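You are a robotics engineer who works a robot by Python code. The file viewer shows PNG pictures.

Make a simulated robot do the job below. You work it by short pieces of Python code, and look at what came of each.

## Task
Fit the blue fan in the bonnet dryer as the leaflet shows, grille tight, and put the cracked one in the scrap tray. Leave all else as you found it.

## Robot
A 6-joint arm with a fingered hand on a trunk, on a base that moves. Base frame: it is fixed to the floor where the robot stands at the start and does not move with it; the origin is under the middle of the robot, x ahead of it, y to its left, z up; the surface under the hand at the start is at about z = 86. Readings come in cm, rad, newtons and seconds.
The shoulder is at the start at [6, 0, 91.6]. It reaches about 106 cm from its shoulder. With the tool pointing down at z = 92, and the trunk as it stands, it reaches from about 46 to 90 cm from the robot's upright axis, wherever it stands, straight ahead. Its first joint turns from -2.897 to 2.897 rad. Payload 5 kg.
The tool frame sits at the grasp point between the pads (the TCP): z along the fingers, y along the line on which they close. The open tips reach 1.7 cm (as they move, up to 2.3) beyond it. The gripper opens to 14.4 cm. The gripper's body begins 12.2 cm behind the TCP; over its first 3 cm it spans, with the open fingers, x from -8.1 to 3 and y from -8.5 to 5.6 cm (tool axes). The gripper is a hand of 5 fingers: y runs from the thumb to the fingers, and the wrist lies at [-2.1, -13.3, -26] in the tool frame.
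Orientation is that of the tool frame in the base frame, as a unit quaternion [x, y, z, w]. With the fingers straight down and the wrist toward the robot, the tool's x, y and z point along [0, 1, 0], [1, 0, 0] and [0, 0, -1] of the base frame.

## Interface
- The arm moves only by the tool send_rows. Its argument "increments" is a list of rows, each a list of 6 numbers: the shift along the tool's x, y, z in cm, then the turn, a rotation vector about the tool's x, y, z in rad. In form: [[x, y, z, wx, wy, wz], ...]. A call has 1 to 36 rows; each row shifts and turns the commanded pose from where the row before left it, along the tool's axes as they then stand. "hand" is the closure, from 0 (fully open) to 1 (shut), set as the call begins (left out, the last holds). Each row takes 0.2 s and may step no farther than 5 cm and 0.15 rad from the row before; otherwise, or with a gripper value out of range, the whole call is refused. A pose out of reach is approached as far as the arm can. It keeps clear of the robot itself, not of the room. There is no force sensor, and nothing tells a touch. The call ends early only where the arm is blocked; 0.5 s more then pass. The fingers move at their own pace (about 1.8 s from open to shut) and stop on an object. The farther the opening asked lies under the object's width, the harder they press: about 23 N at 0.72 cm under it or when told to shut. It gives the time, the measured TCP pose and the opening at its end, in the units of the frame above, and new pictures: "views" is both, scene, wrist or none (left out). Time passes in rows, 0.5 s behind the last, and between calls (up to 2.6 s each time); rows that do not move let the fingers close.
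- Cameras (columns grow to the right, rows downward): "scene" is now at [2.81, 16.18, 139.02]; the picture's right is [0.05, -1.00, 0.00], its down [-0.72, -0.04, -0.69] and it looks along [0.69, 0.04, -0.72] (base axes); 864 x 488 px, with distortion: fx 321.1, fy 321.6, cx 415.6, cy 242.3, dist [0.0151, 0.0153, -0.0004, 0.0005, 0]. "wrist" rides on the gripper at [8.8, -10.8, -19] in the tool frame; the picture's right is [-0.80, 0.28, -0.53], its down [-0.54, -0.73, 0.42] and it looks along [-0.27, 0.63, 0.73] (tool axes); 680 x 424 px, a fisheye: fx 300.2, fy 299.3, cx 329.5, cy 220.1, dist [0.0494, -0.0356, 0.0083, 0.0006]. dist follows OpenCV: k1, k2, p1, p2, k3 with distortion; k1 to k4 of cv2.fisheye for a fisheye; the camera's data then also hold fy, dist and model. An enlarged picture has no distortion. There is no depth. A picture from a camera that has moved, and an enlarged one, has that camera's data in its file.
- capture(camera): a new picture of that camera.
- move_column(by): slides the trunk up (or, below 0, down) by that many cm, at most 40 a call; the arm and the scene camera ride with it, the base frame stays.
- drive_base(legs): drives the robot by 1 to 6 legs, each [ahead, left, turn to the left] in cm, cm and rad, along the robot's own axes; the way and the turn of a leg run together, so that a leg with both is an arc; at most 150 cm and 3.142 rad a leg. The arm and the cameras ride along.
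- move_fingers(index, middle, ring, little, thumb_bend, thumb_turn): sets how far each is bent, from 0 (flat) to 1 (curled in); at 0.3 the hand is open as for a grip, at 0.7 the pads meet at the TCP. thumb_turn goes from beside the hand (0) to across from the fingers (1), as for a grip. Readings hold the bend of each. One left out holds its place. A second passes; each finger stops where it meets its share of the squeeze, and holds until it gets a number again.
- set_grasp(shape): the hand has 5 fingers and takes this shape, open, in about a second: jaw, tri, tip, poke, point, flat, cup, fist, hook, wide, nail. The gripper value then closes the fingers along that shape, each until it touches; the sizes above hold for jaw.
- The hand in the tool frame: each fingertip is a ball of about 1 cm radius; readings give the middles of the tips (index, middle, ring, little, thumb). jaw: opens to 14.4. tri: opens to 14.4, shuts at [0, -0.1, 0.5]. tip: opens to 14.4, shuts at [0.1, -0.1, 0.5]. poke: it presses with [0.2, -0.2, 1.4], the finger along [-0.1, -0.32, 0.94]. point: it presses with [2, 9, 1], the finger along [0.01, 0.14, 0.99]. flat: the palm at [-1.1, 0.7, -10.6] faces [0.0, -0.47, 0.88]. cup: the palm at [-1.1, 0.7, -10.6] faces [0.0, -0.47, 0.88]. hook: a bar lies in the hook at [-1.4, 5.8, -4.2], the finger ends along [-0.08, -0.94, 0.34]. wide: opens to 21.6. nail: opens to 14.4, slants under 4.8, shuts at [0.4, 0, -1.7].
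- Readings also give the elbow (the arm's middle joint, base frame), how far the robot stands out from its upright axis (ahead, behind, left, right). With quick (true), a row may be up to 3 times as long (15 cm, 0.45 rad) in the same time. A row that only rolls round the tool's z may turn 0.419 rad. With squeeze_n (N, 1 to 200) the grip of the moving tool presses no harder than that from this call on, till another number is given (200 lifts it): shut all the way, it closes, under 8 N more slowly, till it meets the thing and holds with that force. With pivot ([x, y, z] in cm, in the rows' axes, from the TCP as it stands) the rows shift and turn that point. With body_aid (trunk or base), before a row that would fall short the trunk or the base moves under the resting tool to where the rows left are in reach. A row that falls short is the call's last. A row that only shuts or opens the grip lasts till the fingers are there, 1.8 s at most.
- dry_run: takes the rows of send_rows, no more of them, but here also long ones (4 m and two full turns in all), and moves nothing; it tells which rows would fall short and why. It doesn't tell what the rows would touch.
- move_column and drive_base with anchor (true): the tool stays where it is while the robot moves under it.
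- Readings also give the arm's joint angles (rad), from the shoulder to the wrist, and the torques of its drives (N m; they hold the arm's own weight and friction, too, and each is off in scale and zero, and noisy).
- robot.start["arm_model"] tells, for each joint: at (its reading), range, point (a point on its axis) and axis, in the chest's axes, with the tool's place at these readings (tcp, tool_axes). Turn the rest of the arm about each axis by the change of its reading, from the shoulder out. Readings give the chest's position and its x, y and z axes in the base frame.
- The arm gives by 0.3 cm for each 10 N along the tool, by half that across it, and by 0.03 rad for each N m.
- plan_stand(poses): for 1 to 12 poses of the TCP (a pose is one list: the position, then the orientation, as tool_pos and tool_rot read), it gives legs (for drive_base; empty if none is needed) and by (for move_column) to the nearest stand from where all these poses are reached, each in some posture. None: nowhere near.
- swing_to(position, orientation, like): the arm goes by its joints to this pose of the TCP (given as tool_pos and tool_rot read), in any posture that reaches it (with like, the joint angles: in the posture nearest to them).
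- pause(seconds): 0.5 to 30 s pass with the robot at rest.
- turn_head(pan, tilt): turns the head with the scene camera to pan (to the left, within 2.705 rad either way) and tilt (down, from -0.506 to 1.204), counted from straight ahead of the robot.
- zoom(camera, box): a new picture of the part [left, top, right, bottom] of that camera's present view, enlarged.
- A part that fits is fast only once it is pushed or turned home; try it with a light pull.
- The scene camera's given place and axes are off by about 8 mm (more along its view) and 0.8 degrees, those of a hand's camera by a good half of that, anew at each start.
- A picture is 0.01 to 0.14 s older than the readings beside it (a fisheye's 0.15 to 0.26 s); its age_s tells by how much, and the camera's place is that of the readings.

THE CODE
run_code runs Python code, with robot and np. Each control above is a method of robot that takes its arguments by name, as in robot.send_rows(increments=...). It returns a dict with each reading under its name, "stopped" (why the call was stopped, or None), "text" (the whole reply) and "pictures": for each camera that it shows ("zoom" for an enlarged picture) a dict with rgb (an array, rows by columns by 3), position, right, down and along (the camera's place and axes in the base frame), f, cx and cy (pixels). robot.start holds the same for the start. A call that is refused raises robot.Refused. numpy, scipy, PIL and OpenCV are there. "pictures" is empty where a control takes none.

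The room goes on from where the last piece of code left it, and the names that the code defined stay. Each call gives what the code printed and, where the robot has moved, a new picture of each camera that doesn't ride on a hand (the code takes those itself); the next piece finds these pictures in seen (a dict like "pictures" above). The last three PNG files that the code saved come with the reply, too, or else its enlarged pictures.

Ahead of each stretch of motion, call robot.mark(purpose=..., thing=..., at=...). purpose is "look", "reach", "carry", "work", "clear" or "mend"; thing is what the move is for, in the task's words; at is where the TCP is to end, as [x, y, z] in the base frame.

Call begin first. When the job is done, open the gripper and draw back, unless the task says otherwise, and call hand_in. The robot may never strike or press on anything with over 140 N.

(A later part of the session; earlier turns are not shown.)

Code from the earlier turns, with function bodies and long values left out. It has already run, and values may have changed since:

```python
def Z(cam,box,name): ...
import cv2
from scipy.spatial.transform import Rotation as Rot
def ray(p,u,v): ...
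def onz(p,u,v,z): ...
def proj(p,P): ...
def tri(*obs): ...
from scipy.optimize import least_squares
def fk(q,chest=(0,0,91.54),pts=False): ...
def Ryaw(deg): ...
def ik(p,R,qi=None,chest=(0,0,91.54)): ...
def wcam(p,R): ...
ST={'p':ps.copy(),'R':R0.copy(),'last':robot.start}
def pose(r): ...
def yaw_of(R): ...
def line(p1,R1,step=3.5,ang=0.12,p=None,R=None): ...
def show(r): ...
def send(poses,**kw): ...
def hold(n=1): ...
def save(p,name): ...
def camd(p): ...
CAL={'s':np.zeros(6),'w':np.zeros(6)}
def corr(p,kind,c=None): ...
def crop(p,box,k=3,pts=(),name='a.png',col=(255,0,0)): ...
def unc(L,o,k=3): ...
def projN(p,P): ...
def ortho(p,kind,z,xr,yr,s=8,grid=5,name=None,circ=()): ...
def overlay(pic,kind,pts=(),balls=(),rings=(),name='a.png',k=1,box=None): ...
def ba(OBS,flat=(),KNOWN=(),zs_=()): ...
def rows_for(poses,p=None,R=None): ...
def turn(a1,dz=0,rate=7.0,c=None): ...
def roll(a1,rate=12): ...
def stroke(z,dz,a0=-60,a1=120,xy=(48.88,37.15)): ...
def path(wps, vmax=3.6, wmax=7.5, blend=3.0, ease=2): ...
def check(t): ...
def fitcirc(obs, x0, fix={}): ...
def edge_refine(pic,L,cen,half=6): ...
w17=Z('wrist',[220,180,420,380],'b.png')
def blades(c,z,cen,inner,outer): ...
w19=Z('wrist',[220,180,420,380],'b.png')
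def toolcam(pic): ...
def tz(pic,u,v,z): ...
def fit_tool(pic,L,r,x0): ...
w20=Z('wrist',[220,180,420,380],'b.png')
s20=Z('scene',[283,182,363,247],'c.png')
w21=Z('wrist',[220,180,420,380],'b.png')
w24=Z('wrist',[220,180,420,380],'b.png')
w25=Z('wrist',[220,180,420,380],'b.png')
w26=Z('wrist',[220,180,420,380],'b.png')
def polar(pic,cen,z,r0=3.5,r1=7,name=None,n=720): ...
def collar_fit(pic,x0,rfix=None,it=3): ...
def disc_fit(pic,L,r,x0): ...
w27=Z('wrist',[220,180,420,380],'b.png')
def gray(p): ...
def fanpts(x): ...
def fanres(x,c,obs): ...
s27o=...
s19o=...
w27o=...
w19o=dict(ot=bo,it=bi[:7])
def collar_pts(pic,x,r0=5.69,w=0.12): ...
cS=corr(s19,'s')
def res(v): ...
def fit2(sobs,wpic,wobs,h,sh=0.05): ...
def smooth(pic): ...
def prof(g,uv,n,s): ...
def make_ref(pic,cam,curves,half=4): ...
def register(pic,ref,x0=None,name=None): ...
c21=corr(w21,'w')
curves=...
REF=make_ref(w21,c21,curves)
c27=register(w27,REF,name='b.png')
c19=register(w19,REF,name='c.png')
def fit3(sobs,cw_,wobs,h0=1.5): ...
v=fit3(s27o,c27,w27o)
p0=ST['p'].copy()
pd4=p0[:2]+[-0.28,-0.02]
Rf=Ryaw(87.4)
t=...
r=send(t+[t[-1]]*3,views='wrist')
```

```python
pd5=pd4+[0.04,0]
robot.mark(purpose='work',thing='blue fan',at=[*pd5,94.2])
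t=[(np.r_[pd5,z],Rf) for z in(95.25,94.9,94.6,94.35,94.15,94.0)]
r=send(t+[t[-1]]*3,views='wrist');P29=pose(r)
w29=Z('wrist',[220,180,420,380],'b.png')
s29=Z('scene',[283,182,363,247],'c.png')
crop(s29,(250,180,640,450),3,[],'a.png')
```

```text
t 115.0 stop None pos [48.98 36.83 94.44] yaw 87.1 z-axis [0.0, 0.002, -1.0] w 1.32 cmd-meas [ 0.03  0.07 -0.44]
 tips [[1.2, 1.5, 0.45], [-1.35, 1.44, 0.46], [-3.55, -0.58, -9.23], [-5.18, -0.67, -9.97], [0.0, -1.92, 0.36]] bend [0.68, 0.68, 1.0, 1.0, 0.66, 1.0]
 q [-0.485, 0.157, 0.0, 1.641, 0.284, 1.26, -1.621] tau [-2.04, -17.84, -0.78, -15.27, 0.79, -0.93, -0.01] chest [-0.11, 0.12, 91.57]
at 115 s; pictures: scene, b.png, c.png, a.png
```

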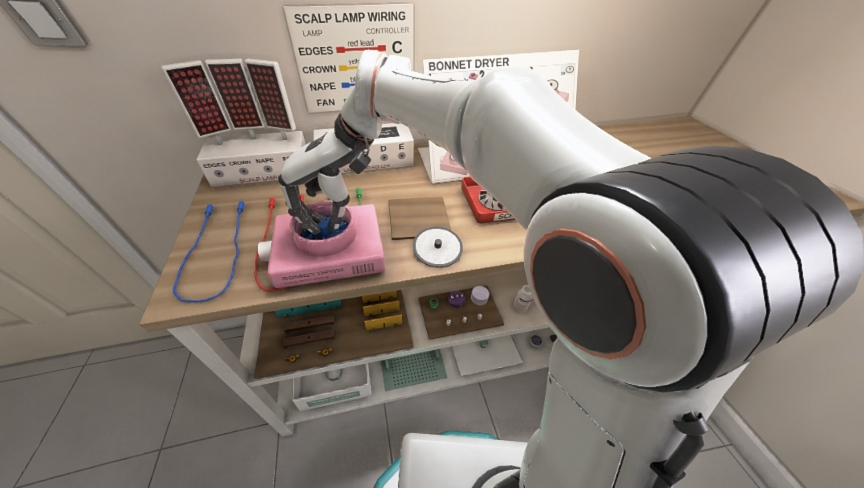

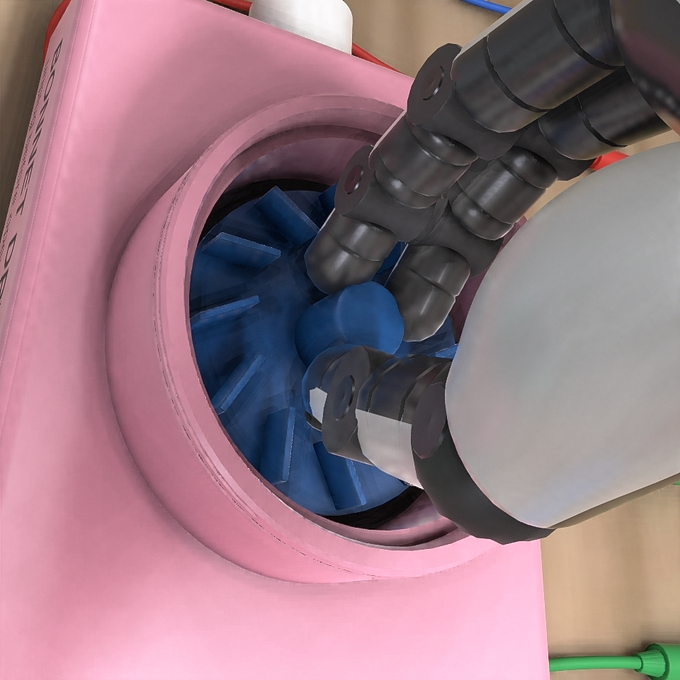

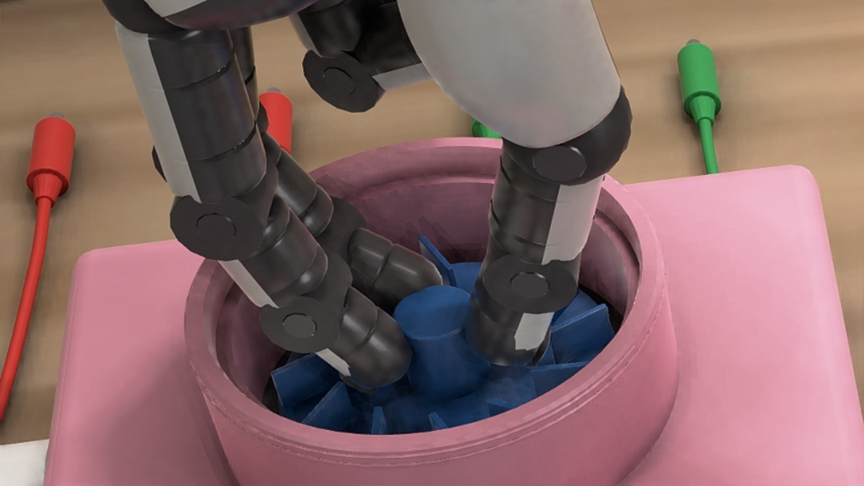

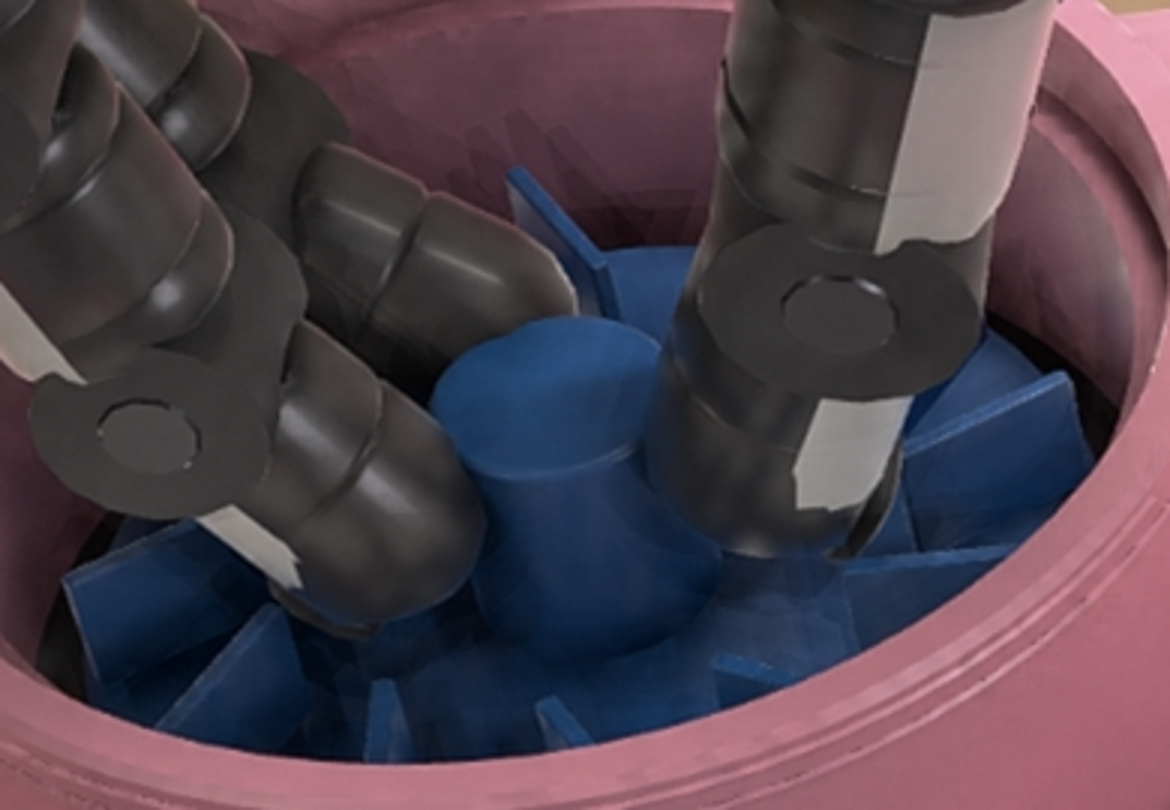

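```python
robot.mark(purpose='work',thing='blue fan',at=[*pd5,94.8])
t=[(np.r_[pd5,z],Rf) for z in(94.4,94.65,94.8)]
r=send(t+[t[-1]]*3,views='wrist');P30=pose(r)
s30=Z('scene',[283,182,363,247],'c.png')
crop(s30,(250,180,640,450),3,[],'a.png')
print(cv2.phaseCorrelate(gray(s29)[345:430,400:600],gray(s30)[345:430,400:600]))
```

```text
t 116.3 stop None pos [49.11 37.03 94.51] yaw 87.3 z-axis [-0.004, -0.002, -1.0] w 1.32 cmd-meas [-0.1  -0.13  0.29]
 tips [[1.2, 1.5, 0.45], [-1.35, 1.44, 0.46], [-3.55, -0.58, -9.23], [-5.18, -0.67, -9.97], [0.04, -1.8, 0.5]] bend [0.67, 0.68, 1.0, 1.0, 0.66, 1.0]
 q [-0.485, 0.159, 0.0, 1.634, 0.276, 1.271, -1.618] tau [-1.77, -24.61, -0.86, -21.54, 2.32, -0.14, 0.16] chest [0.07, 0.06, 91.51]
((0.4223319565470689, 0.798070130227245), 0.5867031981150309)
at 116 s; pictures: scene, c.png, a.png
```

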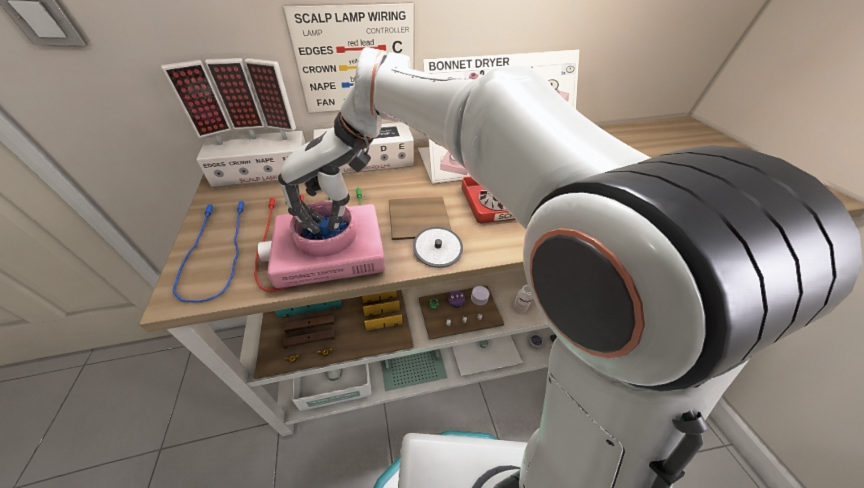

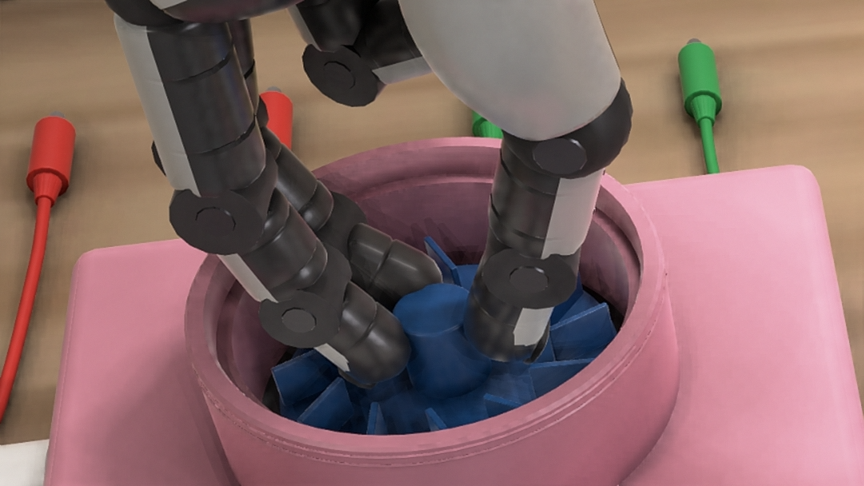

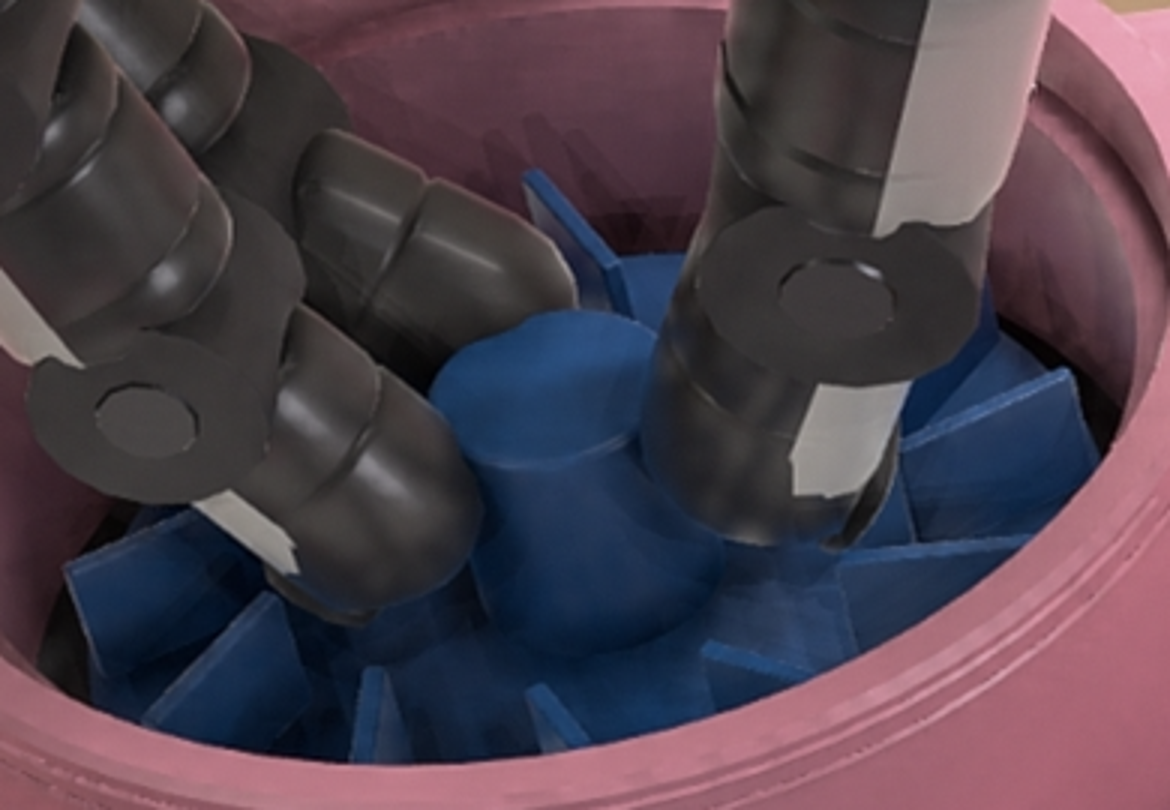

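```python
t=[(np.r_[pd5,z],Rf) for z in(94.9,95.0)]
r=send(t+[t[-1]]*3,views='wrist');P31=pose(r)
s31=Z('scene',[283,182,363,247],'c.png')
crop(s31,(250,180,640,450),3,[],'a.png')
```

```text
t 117.4 stop None pos [49.   37.01 94.94] yaw 87.3 z-axis [-0.004, -0.002, -1.0] w 1.33 cmd-meas [ 0.01 -0.11  0.06]
 tips [[1.32, 1.51, 0.42], [-1.35, 1.44, 0.46], [-3.55, -0.58, -9.23], [-5.18, -0.67, -9.97], [0.05, -1.81, 0.31]] bend [0.67, 0.68, 1.0, 1.0, 0.66, 1.0]
 q [-0.483, 0.159, 0.0, 1.63, 0.274, 1.274, -1.618] tau [-1.31, -24.48, -0.99, -20.77, 1.88, -0.08, 0.16] chest [0.07, 0.07, 91.52]
at 117 s; pictures: scene, c.png, a.png
```

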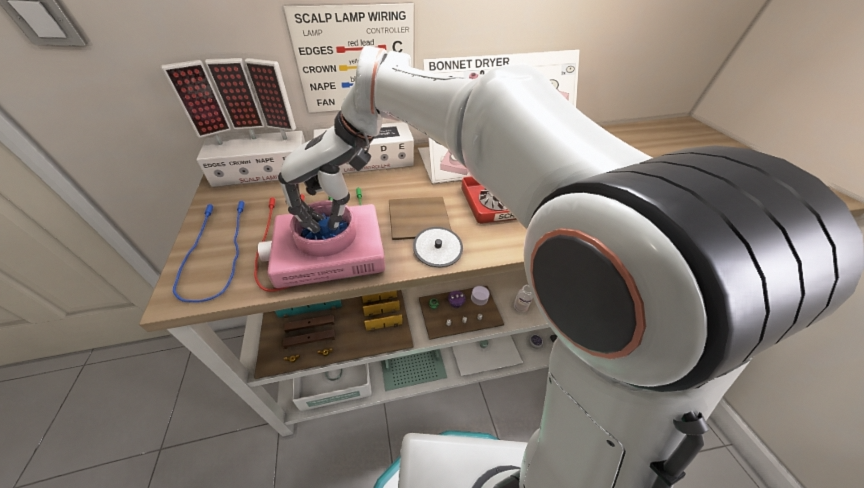

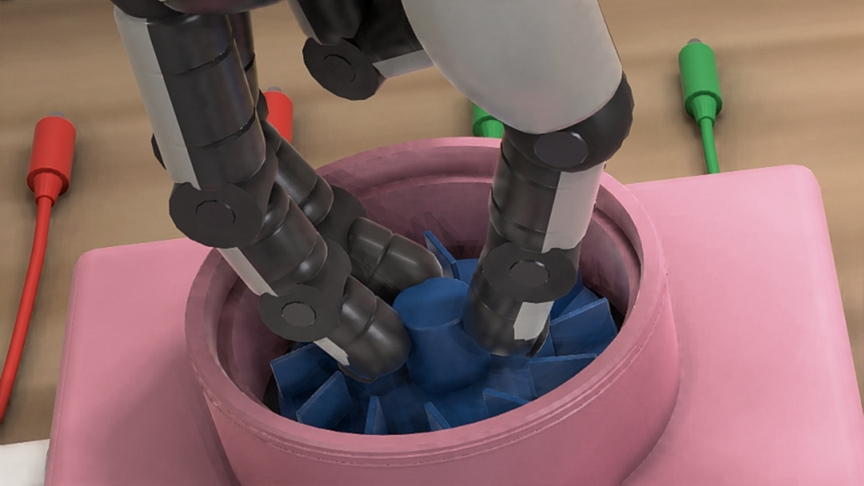

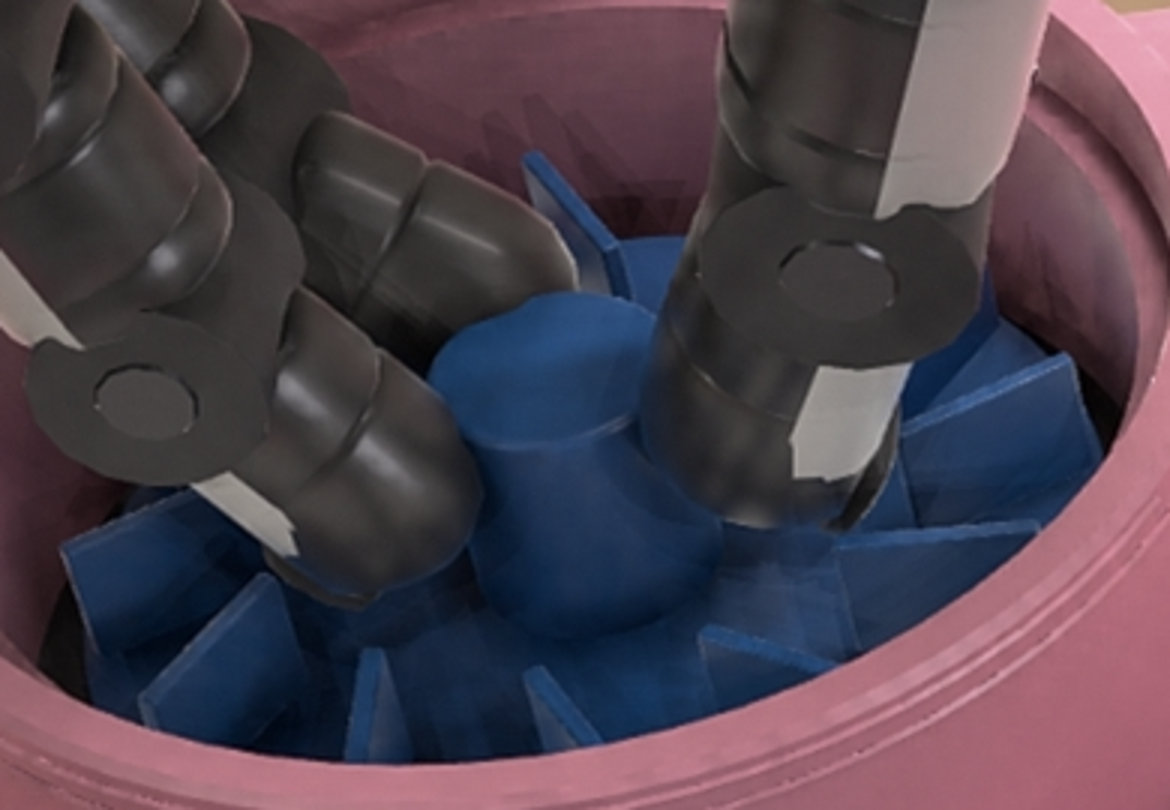

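```python
robot.mark(purpose='work',thing='blue fan',at=[*pd5,94.1])
pd5=pd4+[0.0,0.02]
t=[(np.r_[pd5,z],Ryaw(86.8)) for z in(94.65,94.3,94.0,93.75,93.55,93.4)]
r=send(t+[t[-1]]*3,views='wrist');P32=pose(r)
w32=Z('wrist',[220,180,420,380],'b.png')
s32=Z('scene',[283,182,363,247],'c.png')
crop(s32,(250,180,640,450),3,[],'a.png')
```

```text
t 119.3 stop None pos [48.97 37.09 94.33] yaw 86.7 z-axis [0.002, 0.006, -1.0] w 1.54 cmd-meas [-0.   -0.17 -0.93]
 tips [[1.28, 1.37, 0.5], [-1.28, 1.28, 0.44], [-3.55, -0.58, -9.23], [-5.18, -0.67, -9.97], [0.05, -1.81, 0.31]] bend [0.69, 0.69, 1.0, 1.0, 0.65, 1.0]
 q [-0.485, 0.157, 0.0, 1.648, 0.291, 1.248, -1.614] tau [-3.01, -12.2, -0.9, -10.8, -0.14, -0.93, -0.05] chest [-0.09, 0.01, 91.53]
at 119 s; pictures: scene, b.png, c.png, a.png
```

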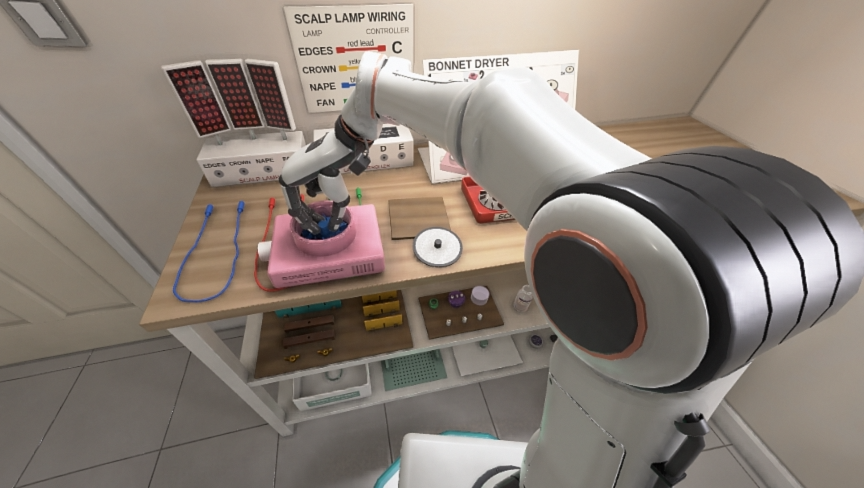

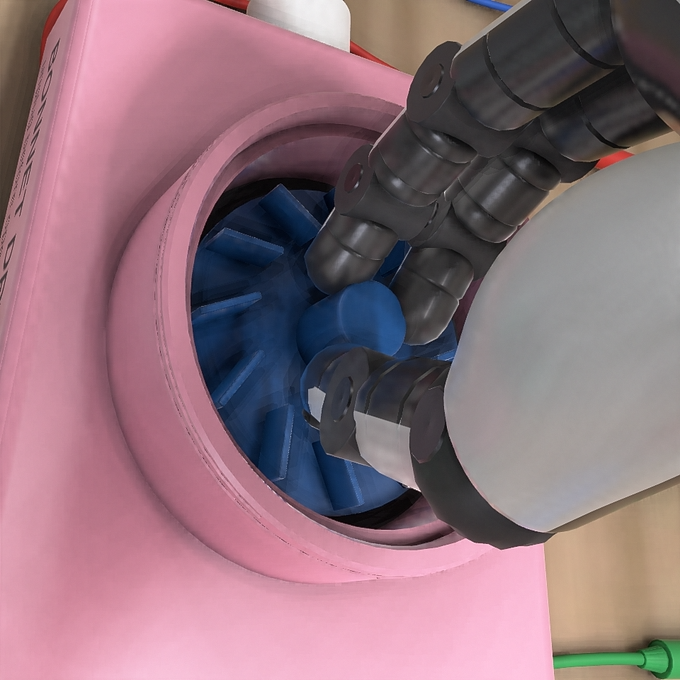

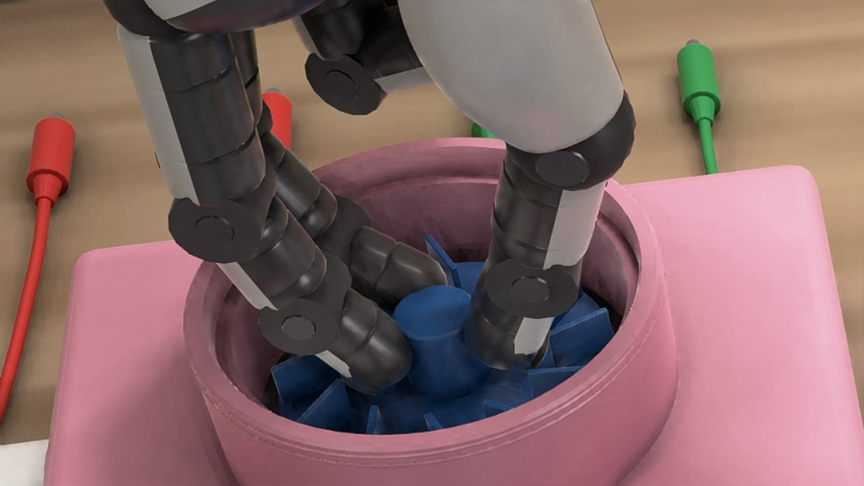

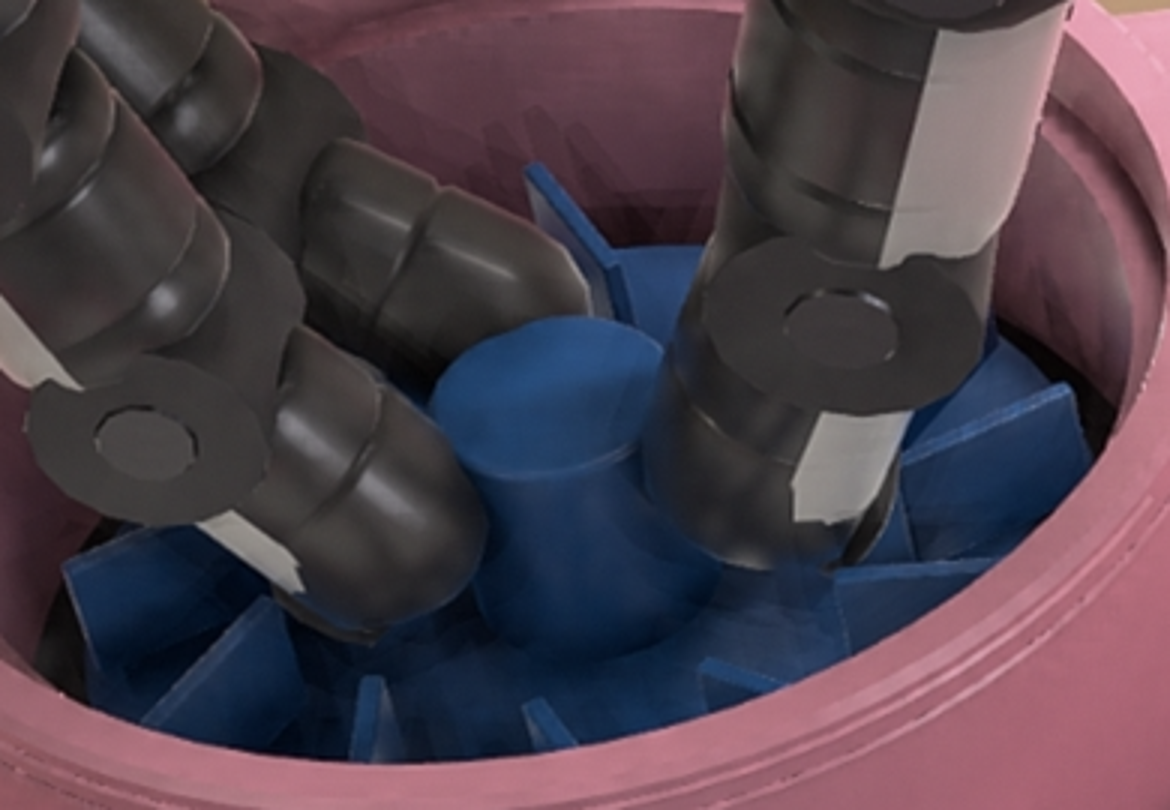

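```python
robot.mark(purpose='work',thing='blue fan',at=[*pd5,94.8])
t=[(np.r_[pd5,z],ST['R']) for z in(93.9,94.4,94.7,94.9)]
r=send(t+[t[-1]]*3,views='wrist');P33=pose(r)
s33=Z('scene',[283,182,363,247],'c.png')
crop(s33,(250,180,640,450),3,[],'a.png');crop(s20,(250,180,640,450),3,[],'b.png')
```

```text
t 120.8 stop None pos [48.99 36.93 94.66] yaw 86.7 z-axis [-0.006, -0.002, -1.0] w 1.51 cmd-meas [-0.02 -0.01  0.24]
 tips [[1.27, 1.52, 0.54], [-1.28, 1.28, 0.44], [-3.55, -0.58, -9.23], [-5.18, -0.67, -9.97], [0.05, -1.81, 0.31]] bend [0.68, 0.69, 1.0, 1.0, 0.65, 1.0]
 q [-0.487, 0.154, 0.0, 1.635, 0.274, 1.265, -1.604] tau [-2.18, -24.37, -0.81, -20.49, 2.27, 0.19, 0.2] chest [0.13, 0.16, 91.64]
at 121 s; pictures: scene, c.png, a.png, b.png
```

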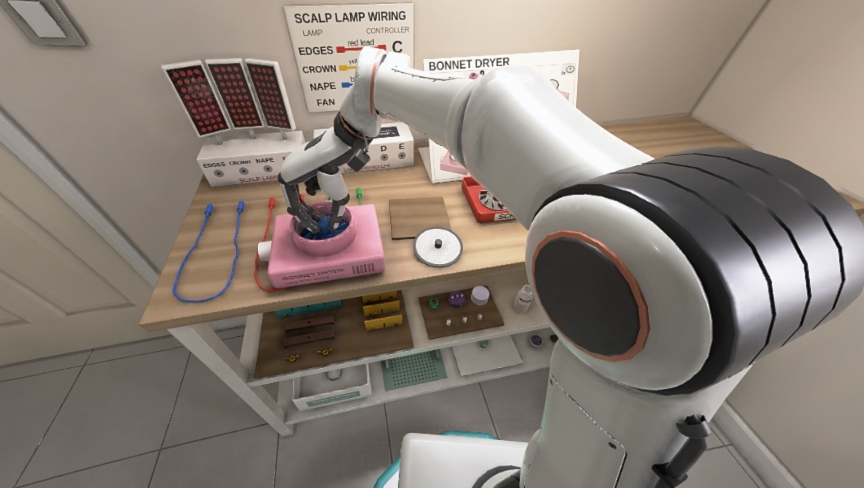

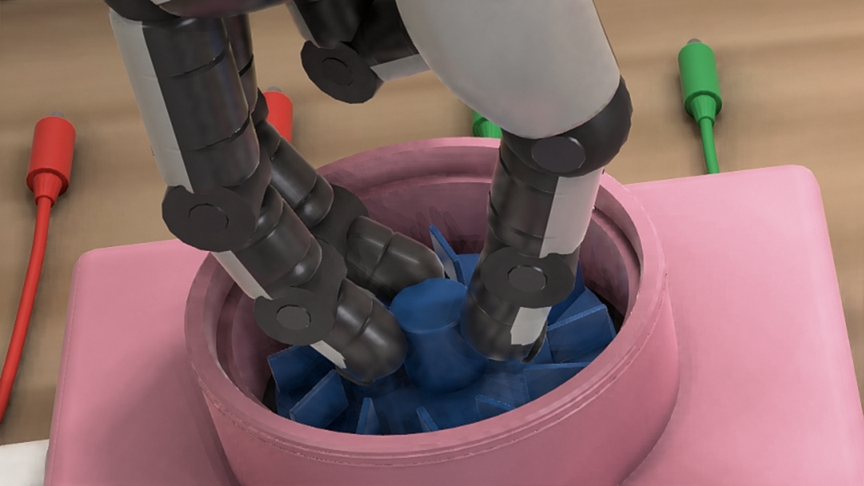

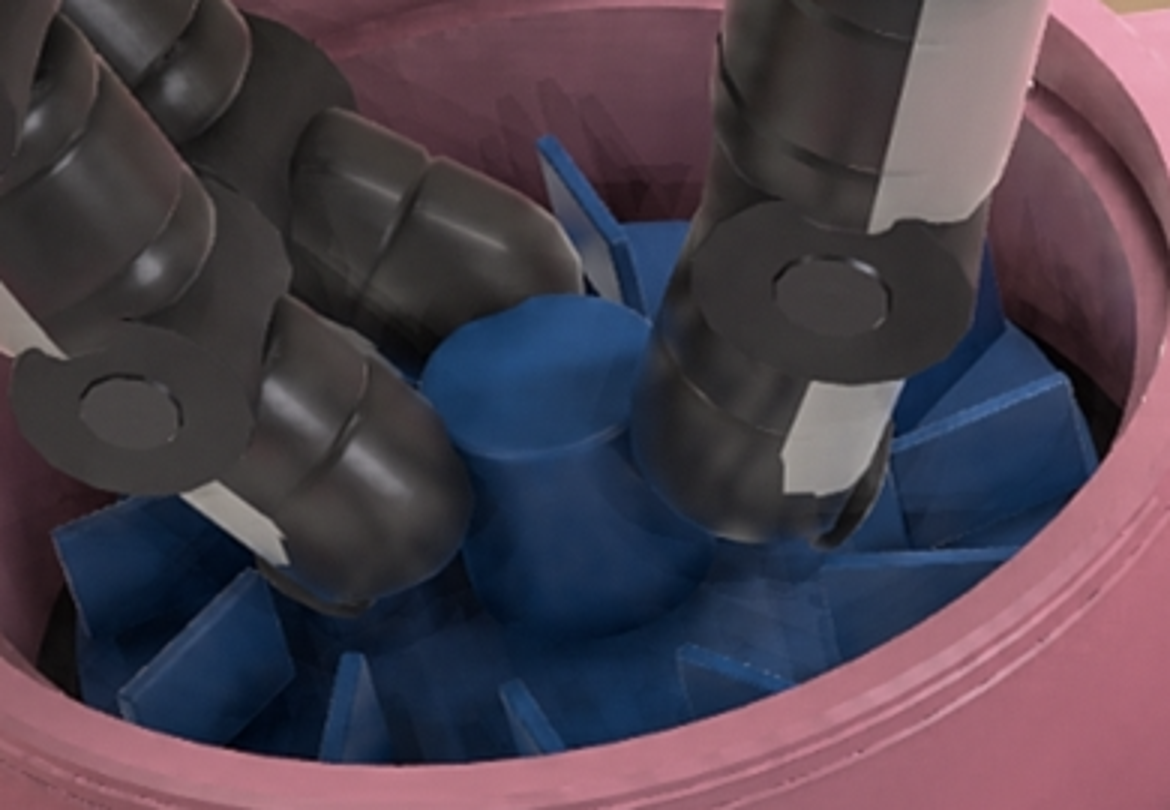

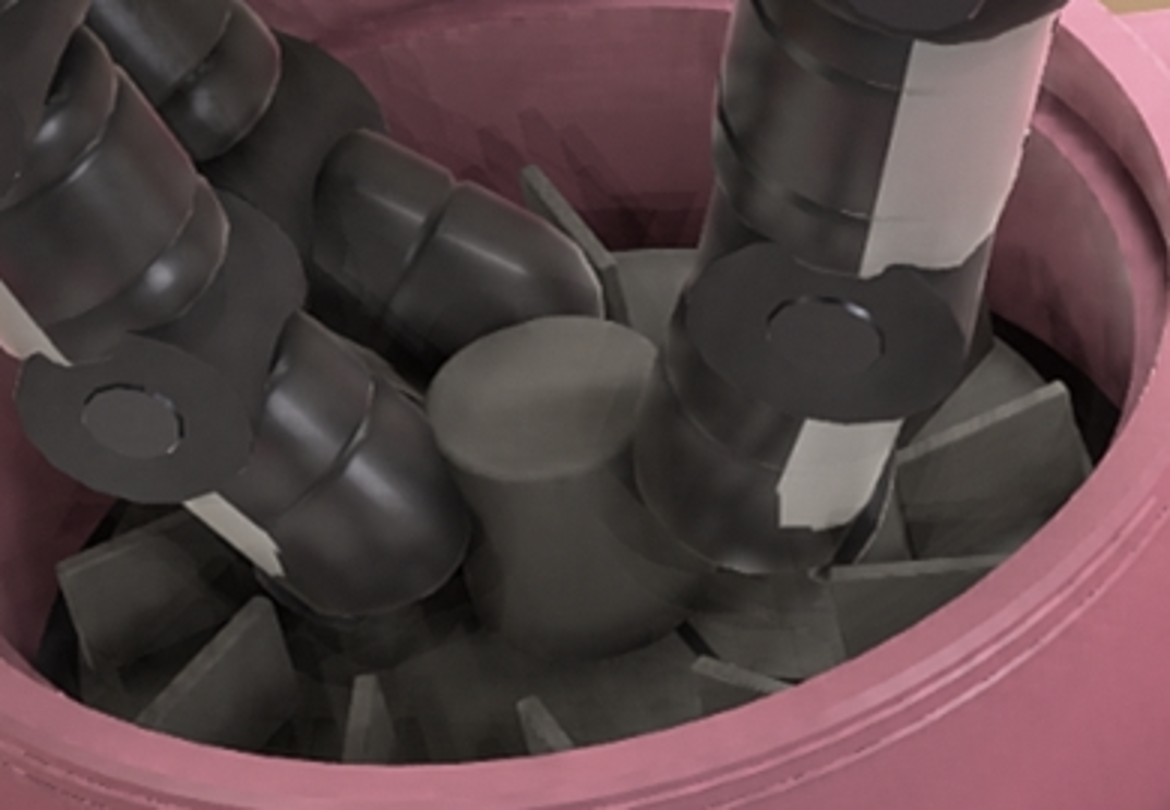

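```python
robot.mark(purpose='work',thing='blue fan',at=[*pd5,94.4])
Rf=Ryaw(87.2)
r=send([(np.r_[pd5+[0.03,-0.02],z],Rf) for z in(94.6,94.4,94.35)])
robot.mark(purpose='clear',thing='blue fan',at=[*pd5,99.5])
pq=ST['p'].copy()
r=send([(pq+[0,0,z],Rf) for z in(0,0.1,0.25,0.4,0.5,0.5,0.5)],hand=0.76)
assert min(abs(r['fingertips'][i][1]) for i in(0,1,4))>2.2
r=send(line(np.r_[pq[:2],99.8],Rf,step=1.8),views='wrist')
s34=Z('scene',[283,182,363,247],'c.png')
crop(s34,(250,180,640,450),3,[],'a.png')
sF=Z('scene',[402,220,474,274],'b.png')
```

```text
t 121.6 stop None pos [49.12 37.02 94.31] yaw 86.7 z-axis [-0.004, 0.0, -1.0] w 1.54 cmd-meas [-0.12 -0.12  0.04]
 tips [[1.27, 1.52, 0.54], [-1.28, 1.28, 0.44], [-3.55, -0.58, -9.23], [-5.18, -0.67, -9.97], [0.05, -1.81, 0.31]] bend [0.68, 0.69, 1.0, 1.0, 0.65, 1.0]
 q [-0.487, 0.157, 0.0, 1.642, 0.283, 1.257, -1.609] tau [-1.92, -20.89, -0.81, -18.23, 1.53, -0.31, 0.05] chest [0.1, 0.13, 91.66]
t 124.3 stop None pos [49.   37.07 94.9 ] yaw 86.6 z-axis [-0.002, 0.002, -1.0] w 3.22 cmd-meas [-0.   -0.17 -0.05]
 tips [[1.19, 2.42, 0.53], [-1.18, 2.36, 0.49], [-3.53, -0.98, -7.86], [-5.05, -1.21, -8.82], [0.1, -2.49, 0.45]] bend [0.62, 0.62, 0.95, 0.96, 0.61, 1.0]
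 q [-0.487, 0.155, 0.0, 1.634, 0.278, 1.267, -1.606] tau [-2.08, -21.33, -0.73, -17.14, 1.61, -0.23, 0.1] chest [0.1, 0.14, 91.65]
t 125.3 stop None pos [49.   37.02 99.48] yaw 86.8 z-axis [-0.004, 0.0, -1.0] w 3.58 cmd-meas [-0.   -0.12  0.32]
 tips [[1.18, 2.67, 0.58], [-1.31, 2.81, 0.66], [-3.51, -0.98, -7.79], [-5.05, -1.21, -8.82], [-0.06, -2.94, 0.39]] bend [0.6, 0.6, 0.95, 0.96, 0.6, 1.0]
 q [-0.487, 0.145, 0.0, 1.531, 0.204, 1.381, -1.573] tau [-2.77, -23.8, -0.85, -20.63, 2.13, 0.27, 0.24] chest [0.13, 0.16, 91.64]
at 125 s; pictures: scene, c.png, a.png, b.png
```

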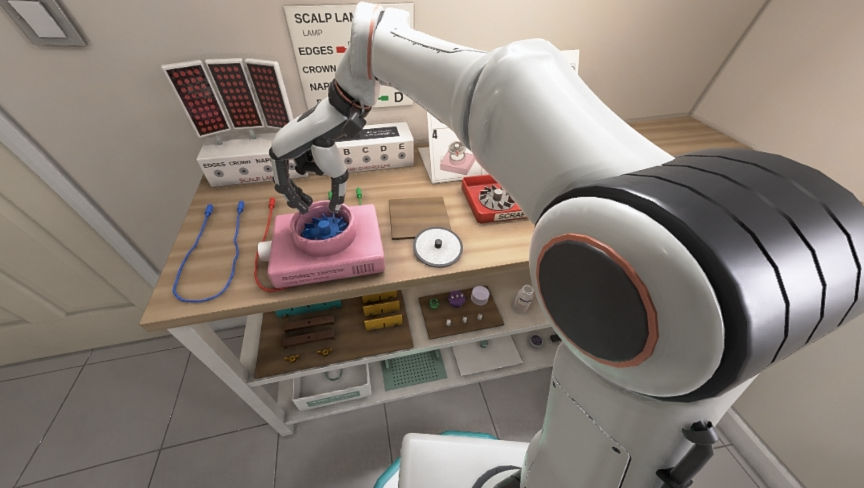

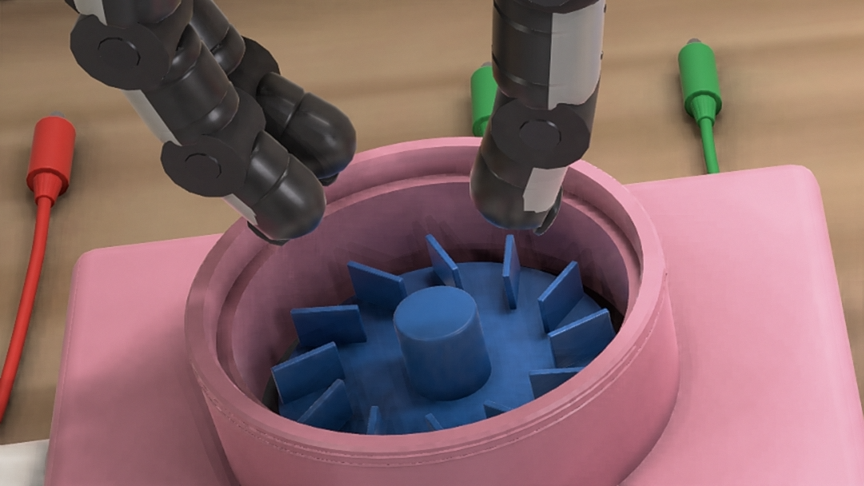

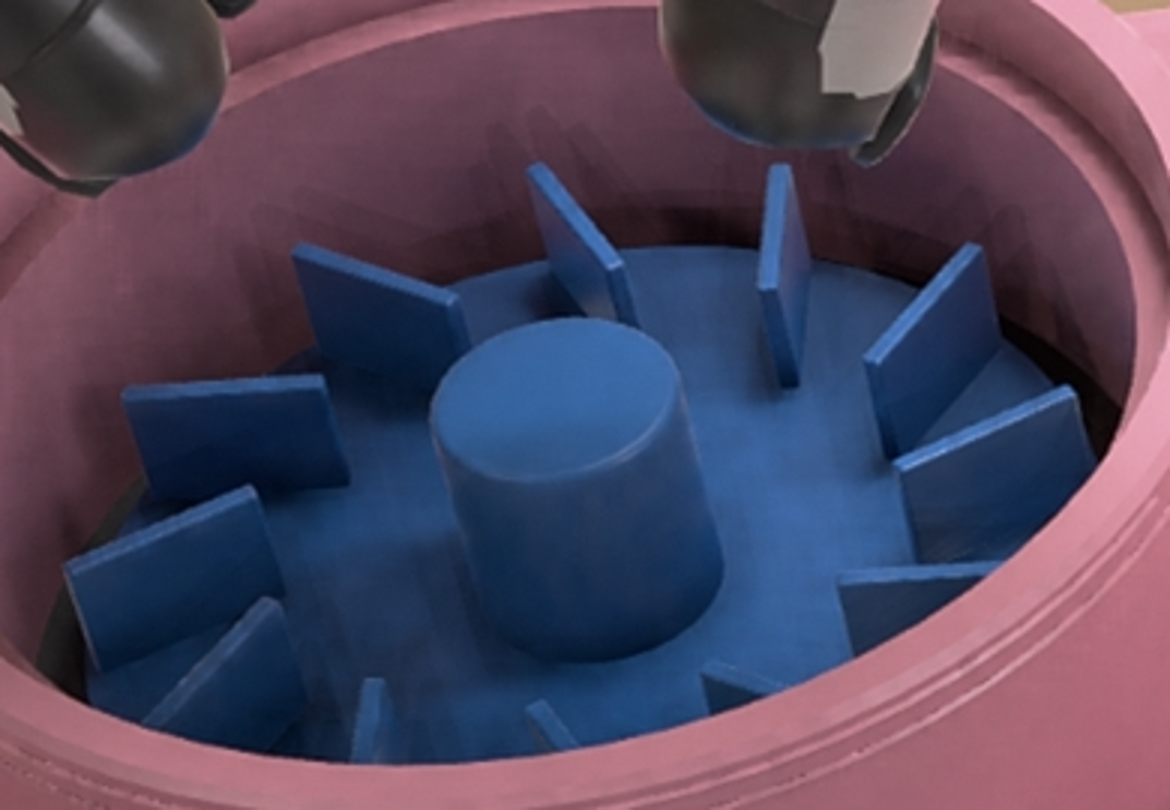

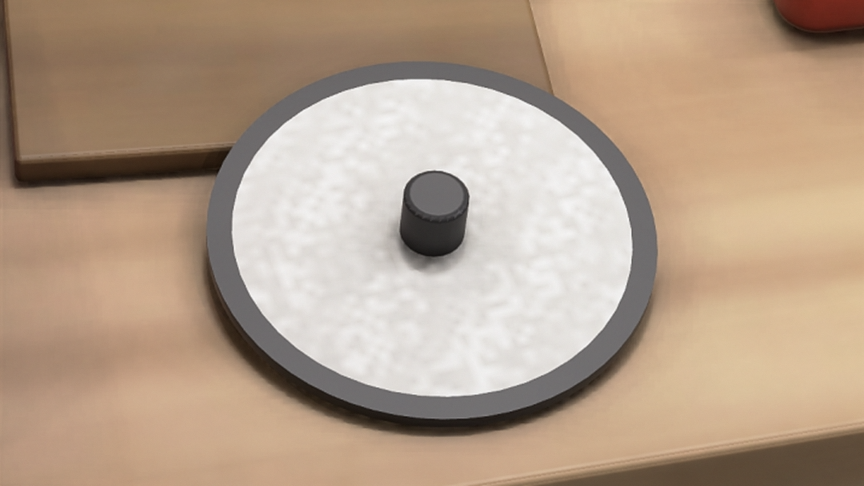

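```python
def onplane(c,u,v,P,n):
    o,d=ray(c,u,v);return o+d*((P-o)@n)/(d@n)
def fit_disc(obs,r_,x0):
    def res(x):
        n=Rot.from_rotvec([x[3],x[4],0]).as_matrix()[:,2]
        return np.concatenate([[np.linalg.norm(onplane(c,u,v,x[:3],n)-x[:3])-r_ for u,v in L] for c,L in obs])
    s=least_squares(res,x0,loss='soft_l1',f_scale=0.03);n=Rot.from_rotvec([*s.x[3:5],0]).as_matrix()[:,2]
    return s.x[:3],n,np.degrees(np.arccos(n[2])),np.abs(s.fun).mean()
a=np.radians(np.arange(0,360,15))
eF=edge_refine(sF,[(432+200*np.cos(t_)+0*np.sin(t_),238+159*np.sin(t_)+8*np.cos(t_)) for t_ in a],np.array([432,238]),10)
e25=edge_refine(w25,[(5,233),(50,260),(95,315),(118,370),(126,420),(118,485),(90,545),(50,595),(10,628)],np.array([-80,430]),8)
e24=edge_refine(w24,[(5,283),(45,312),(80,365),(97,430),(92,490),(65,555),(25,605)],np.array([-90,450]),8)
crop(sF,(190,50,680,430),2,eF,'a.png')
fd=fit_disc([(corr(sF,'s'),eF),(corr(w25,'w'),e25),(corr(w24,'w'),e24)],4.9,[52,14,86.8,0,-0.1]);print(fd)
print(fit_disc([(corr(sF,'s'),eF)],4.9,[52,14,86.8,0,-0.1]))
K=fd[0]+1.4*fd[1];print(K,projN(corr(sF,'s'),K))
```

```text
(array([51.7 , 13.56, 86.88]), array([-0.1 , -0.02,  1.  ]), np.float64(5.687172559064626), np.float64(0.02166083132311867))
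(array([51.65, 13.55, 86.92]), array([-0.1 , -0.01,  1.  ]), np.float64(5.513601448341895), np.float64(0.004576623592847088))
[51.56 13.53 88.27] [435.76 194.92]
at 125 s; pictures: a.png
```

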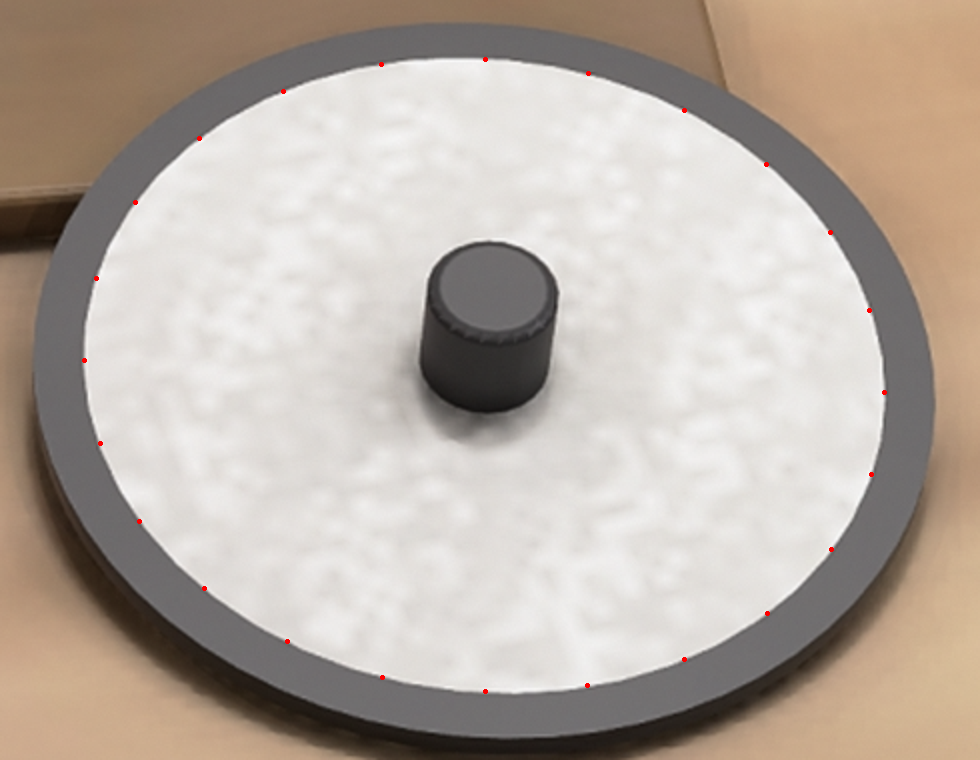

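```python
Fc=np.array([51.68,13.55,86.9]);nF=np.array([-0.097,-0.015,0.995]);nF/=np.linalg.norm(nF)
ax=np.cross([0,0,1.],nF);RF=Rot.from_rotvec(ax/np.linalg.norm(ax)*np.arccos(nF[2])).as_matrix()@Ryaw(72)
pF=Fc-RF@np.array([0.03,0.25,1.8])
pre=pF+2.8*nF
t=path([([50,22,99.5],78),(pF+8*nF,RF),(pre,RF)],blend=2.5,vmax=3.2)
check(t)
robot.mark(purpose='reach',thing='filter',at=pF.tolist())
r=send(t+[t[-1]]*4,hand=0.8,views='wrist');P35=pose(r)
w35=Z('wrist',[220,180,420,380],'b.png')
s35=Z('scene',[402,210,474,274],'c.png')
```

```text
12 rows; every row is in reach
fingertips at the last pose, as now bent (base frame): [[50.9, 16.3, 90.7], [53.3, 15.6, 90.9], [53.4, 11.2, 99.3], [54.7, 10.5, 100.4], [50.3, 10.6, 90.7]]
t 128.6 stop None pos [51.03 13.27 91.18] yaw 71.6 z-axis [0.097, 0.014, -0.995] w 2.86 cmd-meas [ 0.16 -0.04  0.29]
 tips [[1.18, 2.39, 0.64], [-1.24, 2.36, 0.63], [-3.51, -0.98, -7.79], [-5.23, -1.23, -8.85], [0.0, -2.6, 0.5]] bend [0.62, 0.62, 0.95, 0.96, 0.62, 1.0]
 q [0.014, -0.099, 0.0, 2.021, 0.412, 1.22, -1.962] tau [-2.41, -17.44, -0.85, -19.7, 2.36, 0.9, 0.23] chest [0.04, 0.04, 91.63]
at 129 s; pictures: scene, b.png, c.png
```

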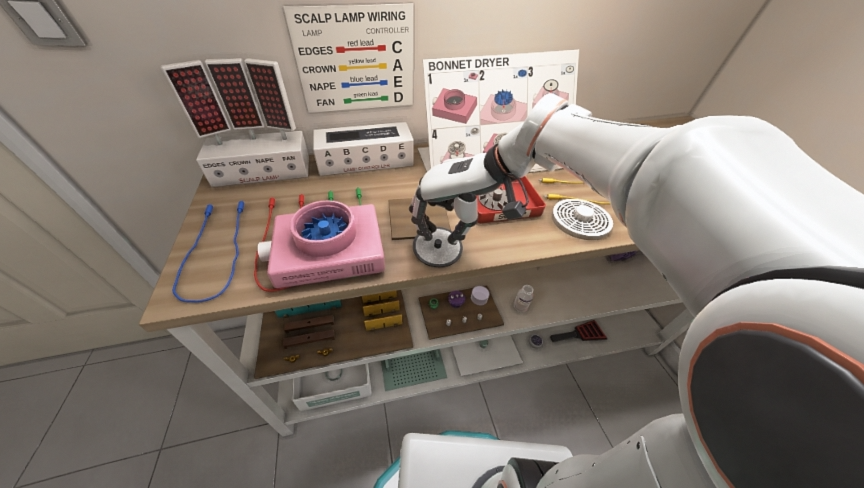

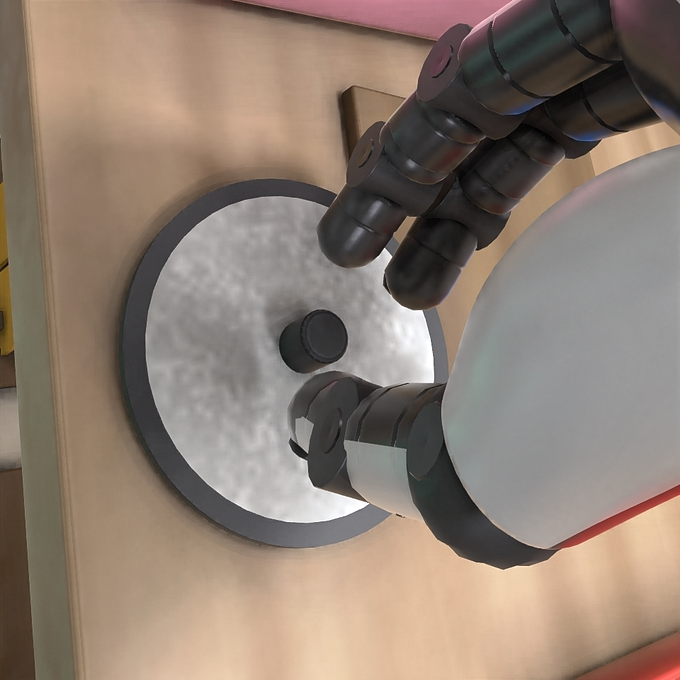

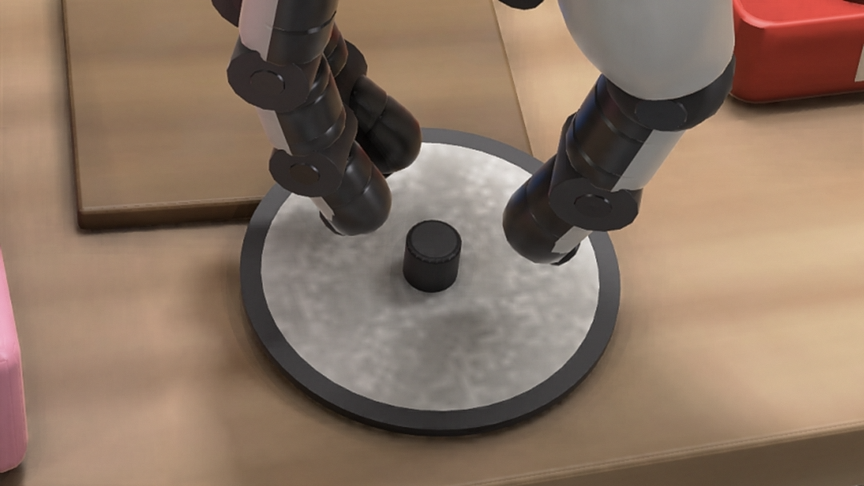

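```python
def white_tool(pic,L,cen,x0):
    e=edge_refine(pic,L,np.array(cen),6)
    c=toolcam(pic)
    def res(x):
        n=Rot.from_rotvec([x[3],x[4],0]).as_matrix()[:,2]
        return np.r_[[np.linalg.norm(onplane(c,u,v,x[:3],n)-x[:3])-4.9 for u,v in e],x[3:]*0.3]
    s=least_squares(res,[*x0,0,0],loss='soft_l1',f_scale=0.02);print('white in tool',s.x[:3],np.degrees(s.x[3:]),np.abs(s.fun).mean().round(3));return s.x
f35=white_tool(w35,[(146,345),(152,295),(175,250),(215,212),(270,196),(310,202),(155,400),(185,460),(230,502),(295,521),(345,515),(433,360),(428,325)],(295,355),(0,0.2,4.4))
f17=white_tool(w17,[(172,320),(180,262),(205,213),(250,174),(300,164),(330,167),(185,385),(220,445),(270,487),(330,507),(385,505),(425,490)],(320,335),(0,0.4,1.8))
print(tz(w35,325,335,f35[2]-1.4))
d=f35[:3]-[0.03,0.25,1.8];d[2]+=0.15;print(d)
assert abs(d[0])<0.4 and abs(d[1])<0.4 and 2.2<d[2]<3.2
tg=ST['p']+ST['R']@d
robot.mark(purpose='reach',thing='filter',at=tg.tolist())
t=[(ST['p']+(tg-ST['p'])*s,ST['R']) for s in(0.4,0.72,0.9,1)]
r=send(t)
r=send(hold(7),hand=1.0,squeeze_n=14,views='wrist');P36=pose(r);C36=ST['p'].copy()
w36=Z('wrist',[220,180,420,380],'b.png')
s36=Z('scene',[402,210,474,274],'c.png')
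```

```text
white in tool [-0.13  0.46  4.47] [-0.26 -0.16] 0.007
white in tool [0.03 0.49 1.98] [ 0.06 -2.82] 0.005
[-0.14  0.47  3.07]
[-0.16  0.21  2.82]
t 129.7 stop None pos [51.65 13.36 88.79] yaw 71.6 z-axis [0.097, 0.014, -0.995] w 2.86 cmd-meas [ 0.03  0.06 -0.1 ]
 tips [[1.18, 2.39, 0.64], [-1.24, 2.36, 0.63], [-3.51, -0.98, -7.79], [-5.23, -1.23, -8.85], [0.0, -2.6, 0.5]] bend [0.62, 0.62, 0.95, 0.96, 0.62, 1.0]
 q [0.007, -0.061, 0.0, 2.044, 0.457, 1.162, -1.988] tau [-3.08, -14.9, -0.78, -17.17, 1.91, 0.43, 0.19] chest [0.02, 0.03, 91.64]
t 131.6 stop None pos [51.69 13.36 88.81] yaw 71.7 z-axis [0.098, 0.017, -0.995] w 0.25 cmd-meas [-0.01  0.06 -0.12]
 tips [[1.29, 1.66, 0.59], [-1.28, 0.71, 0.47], [-3.46, -0.97, -8.59], [-5.11, -0.97, -9.37], [0.05, -1.22, 0.41]] bend [0.66, 0.71, 0.98, 1.0, 0.7, 1.0]
 q [0.009, -0.061, 0.0, 2.044, 0.461, 1.162, -1.99] tau [-2.55, -14.94, -0.79, -16.41, 1.85, 0.71, 0.18] chest [0.03, 0.03, 91.63]
at 132 s; pictures: scene, b.png, c.png
```

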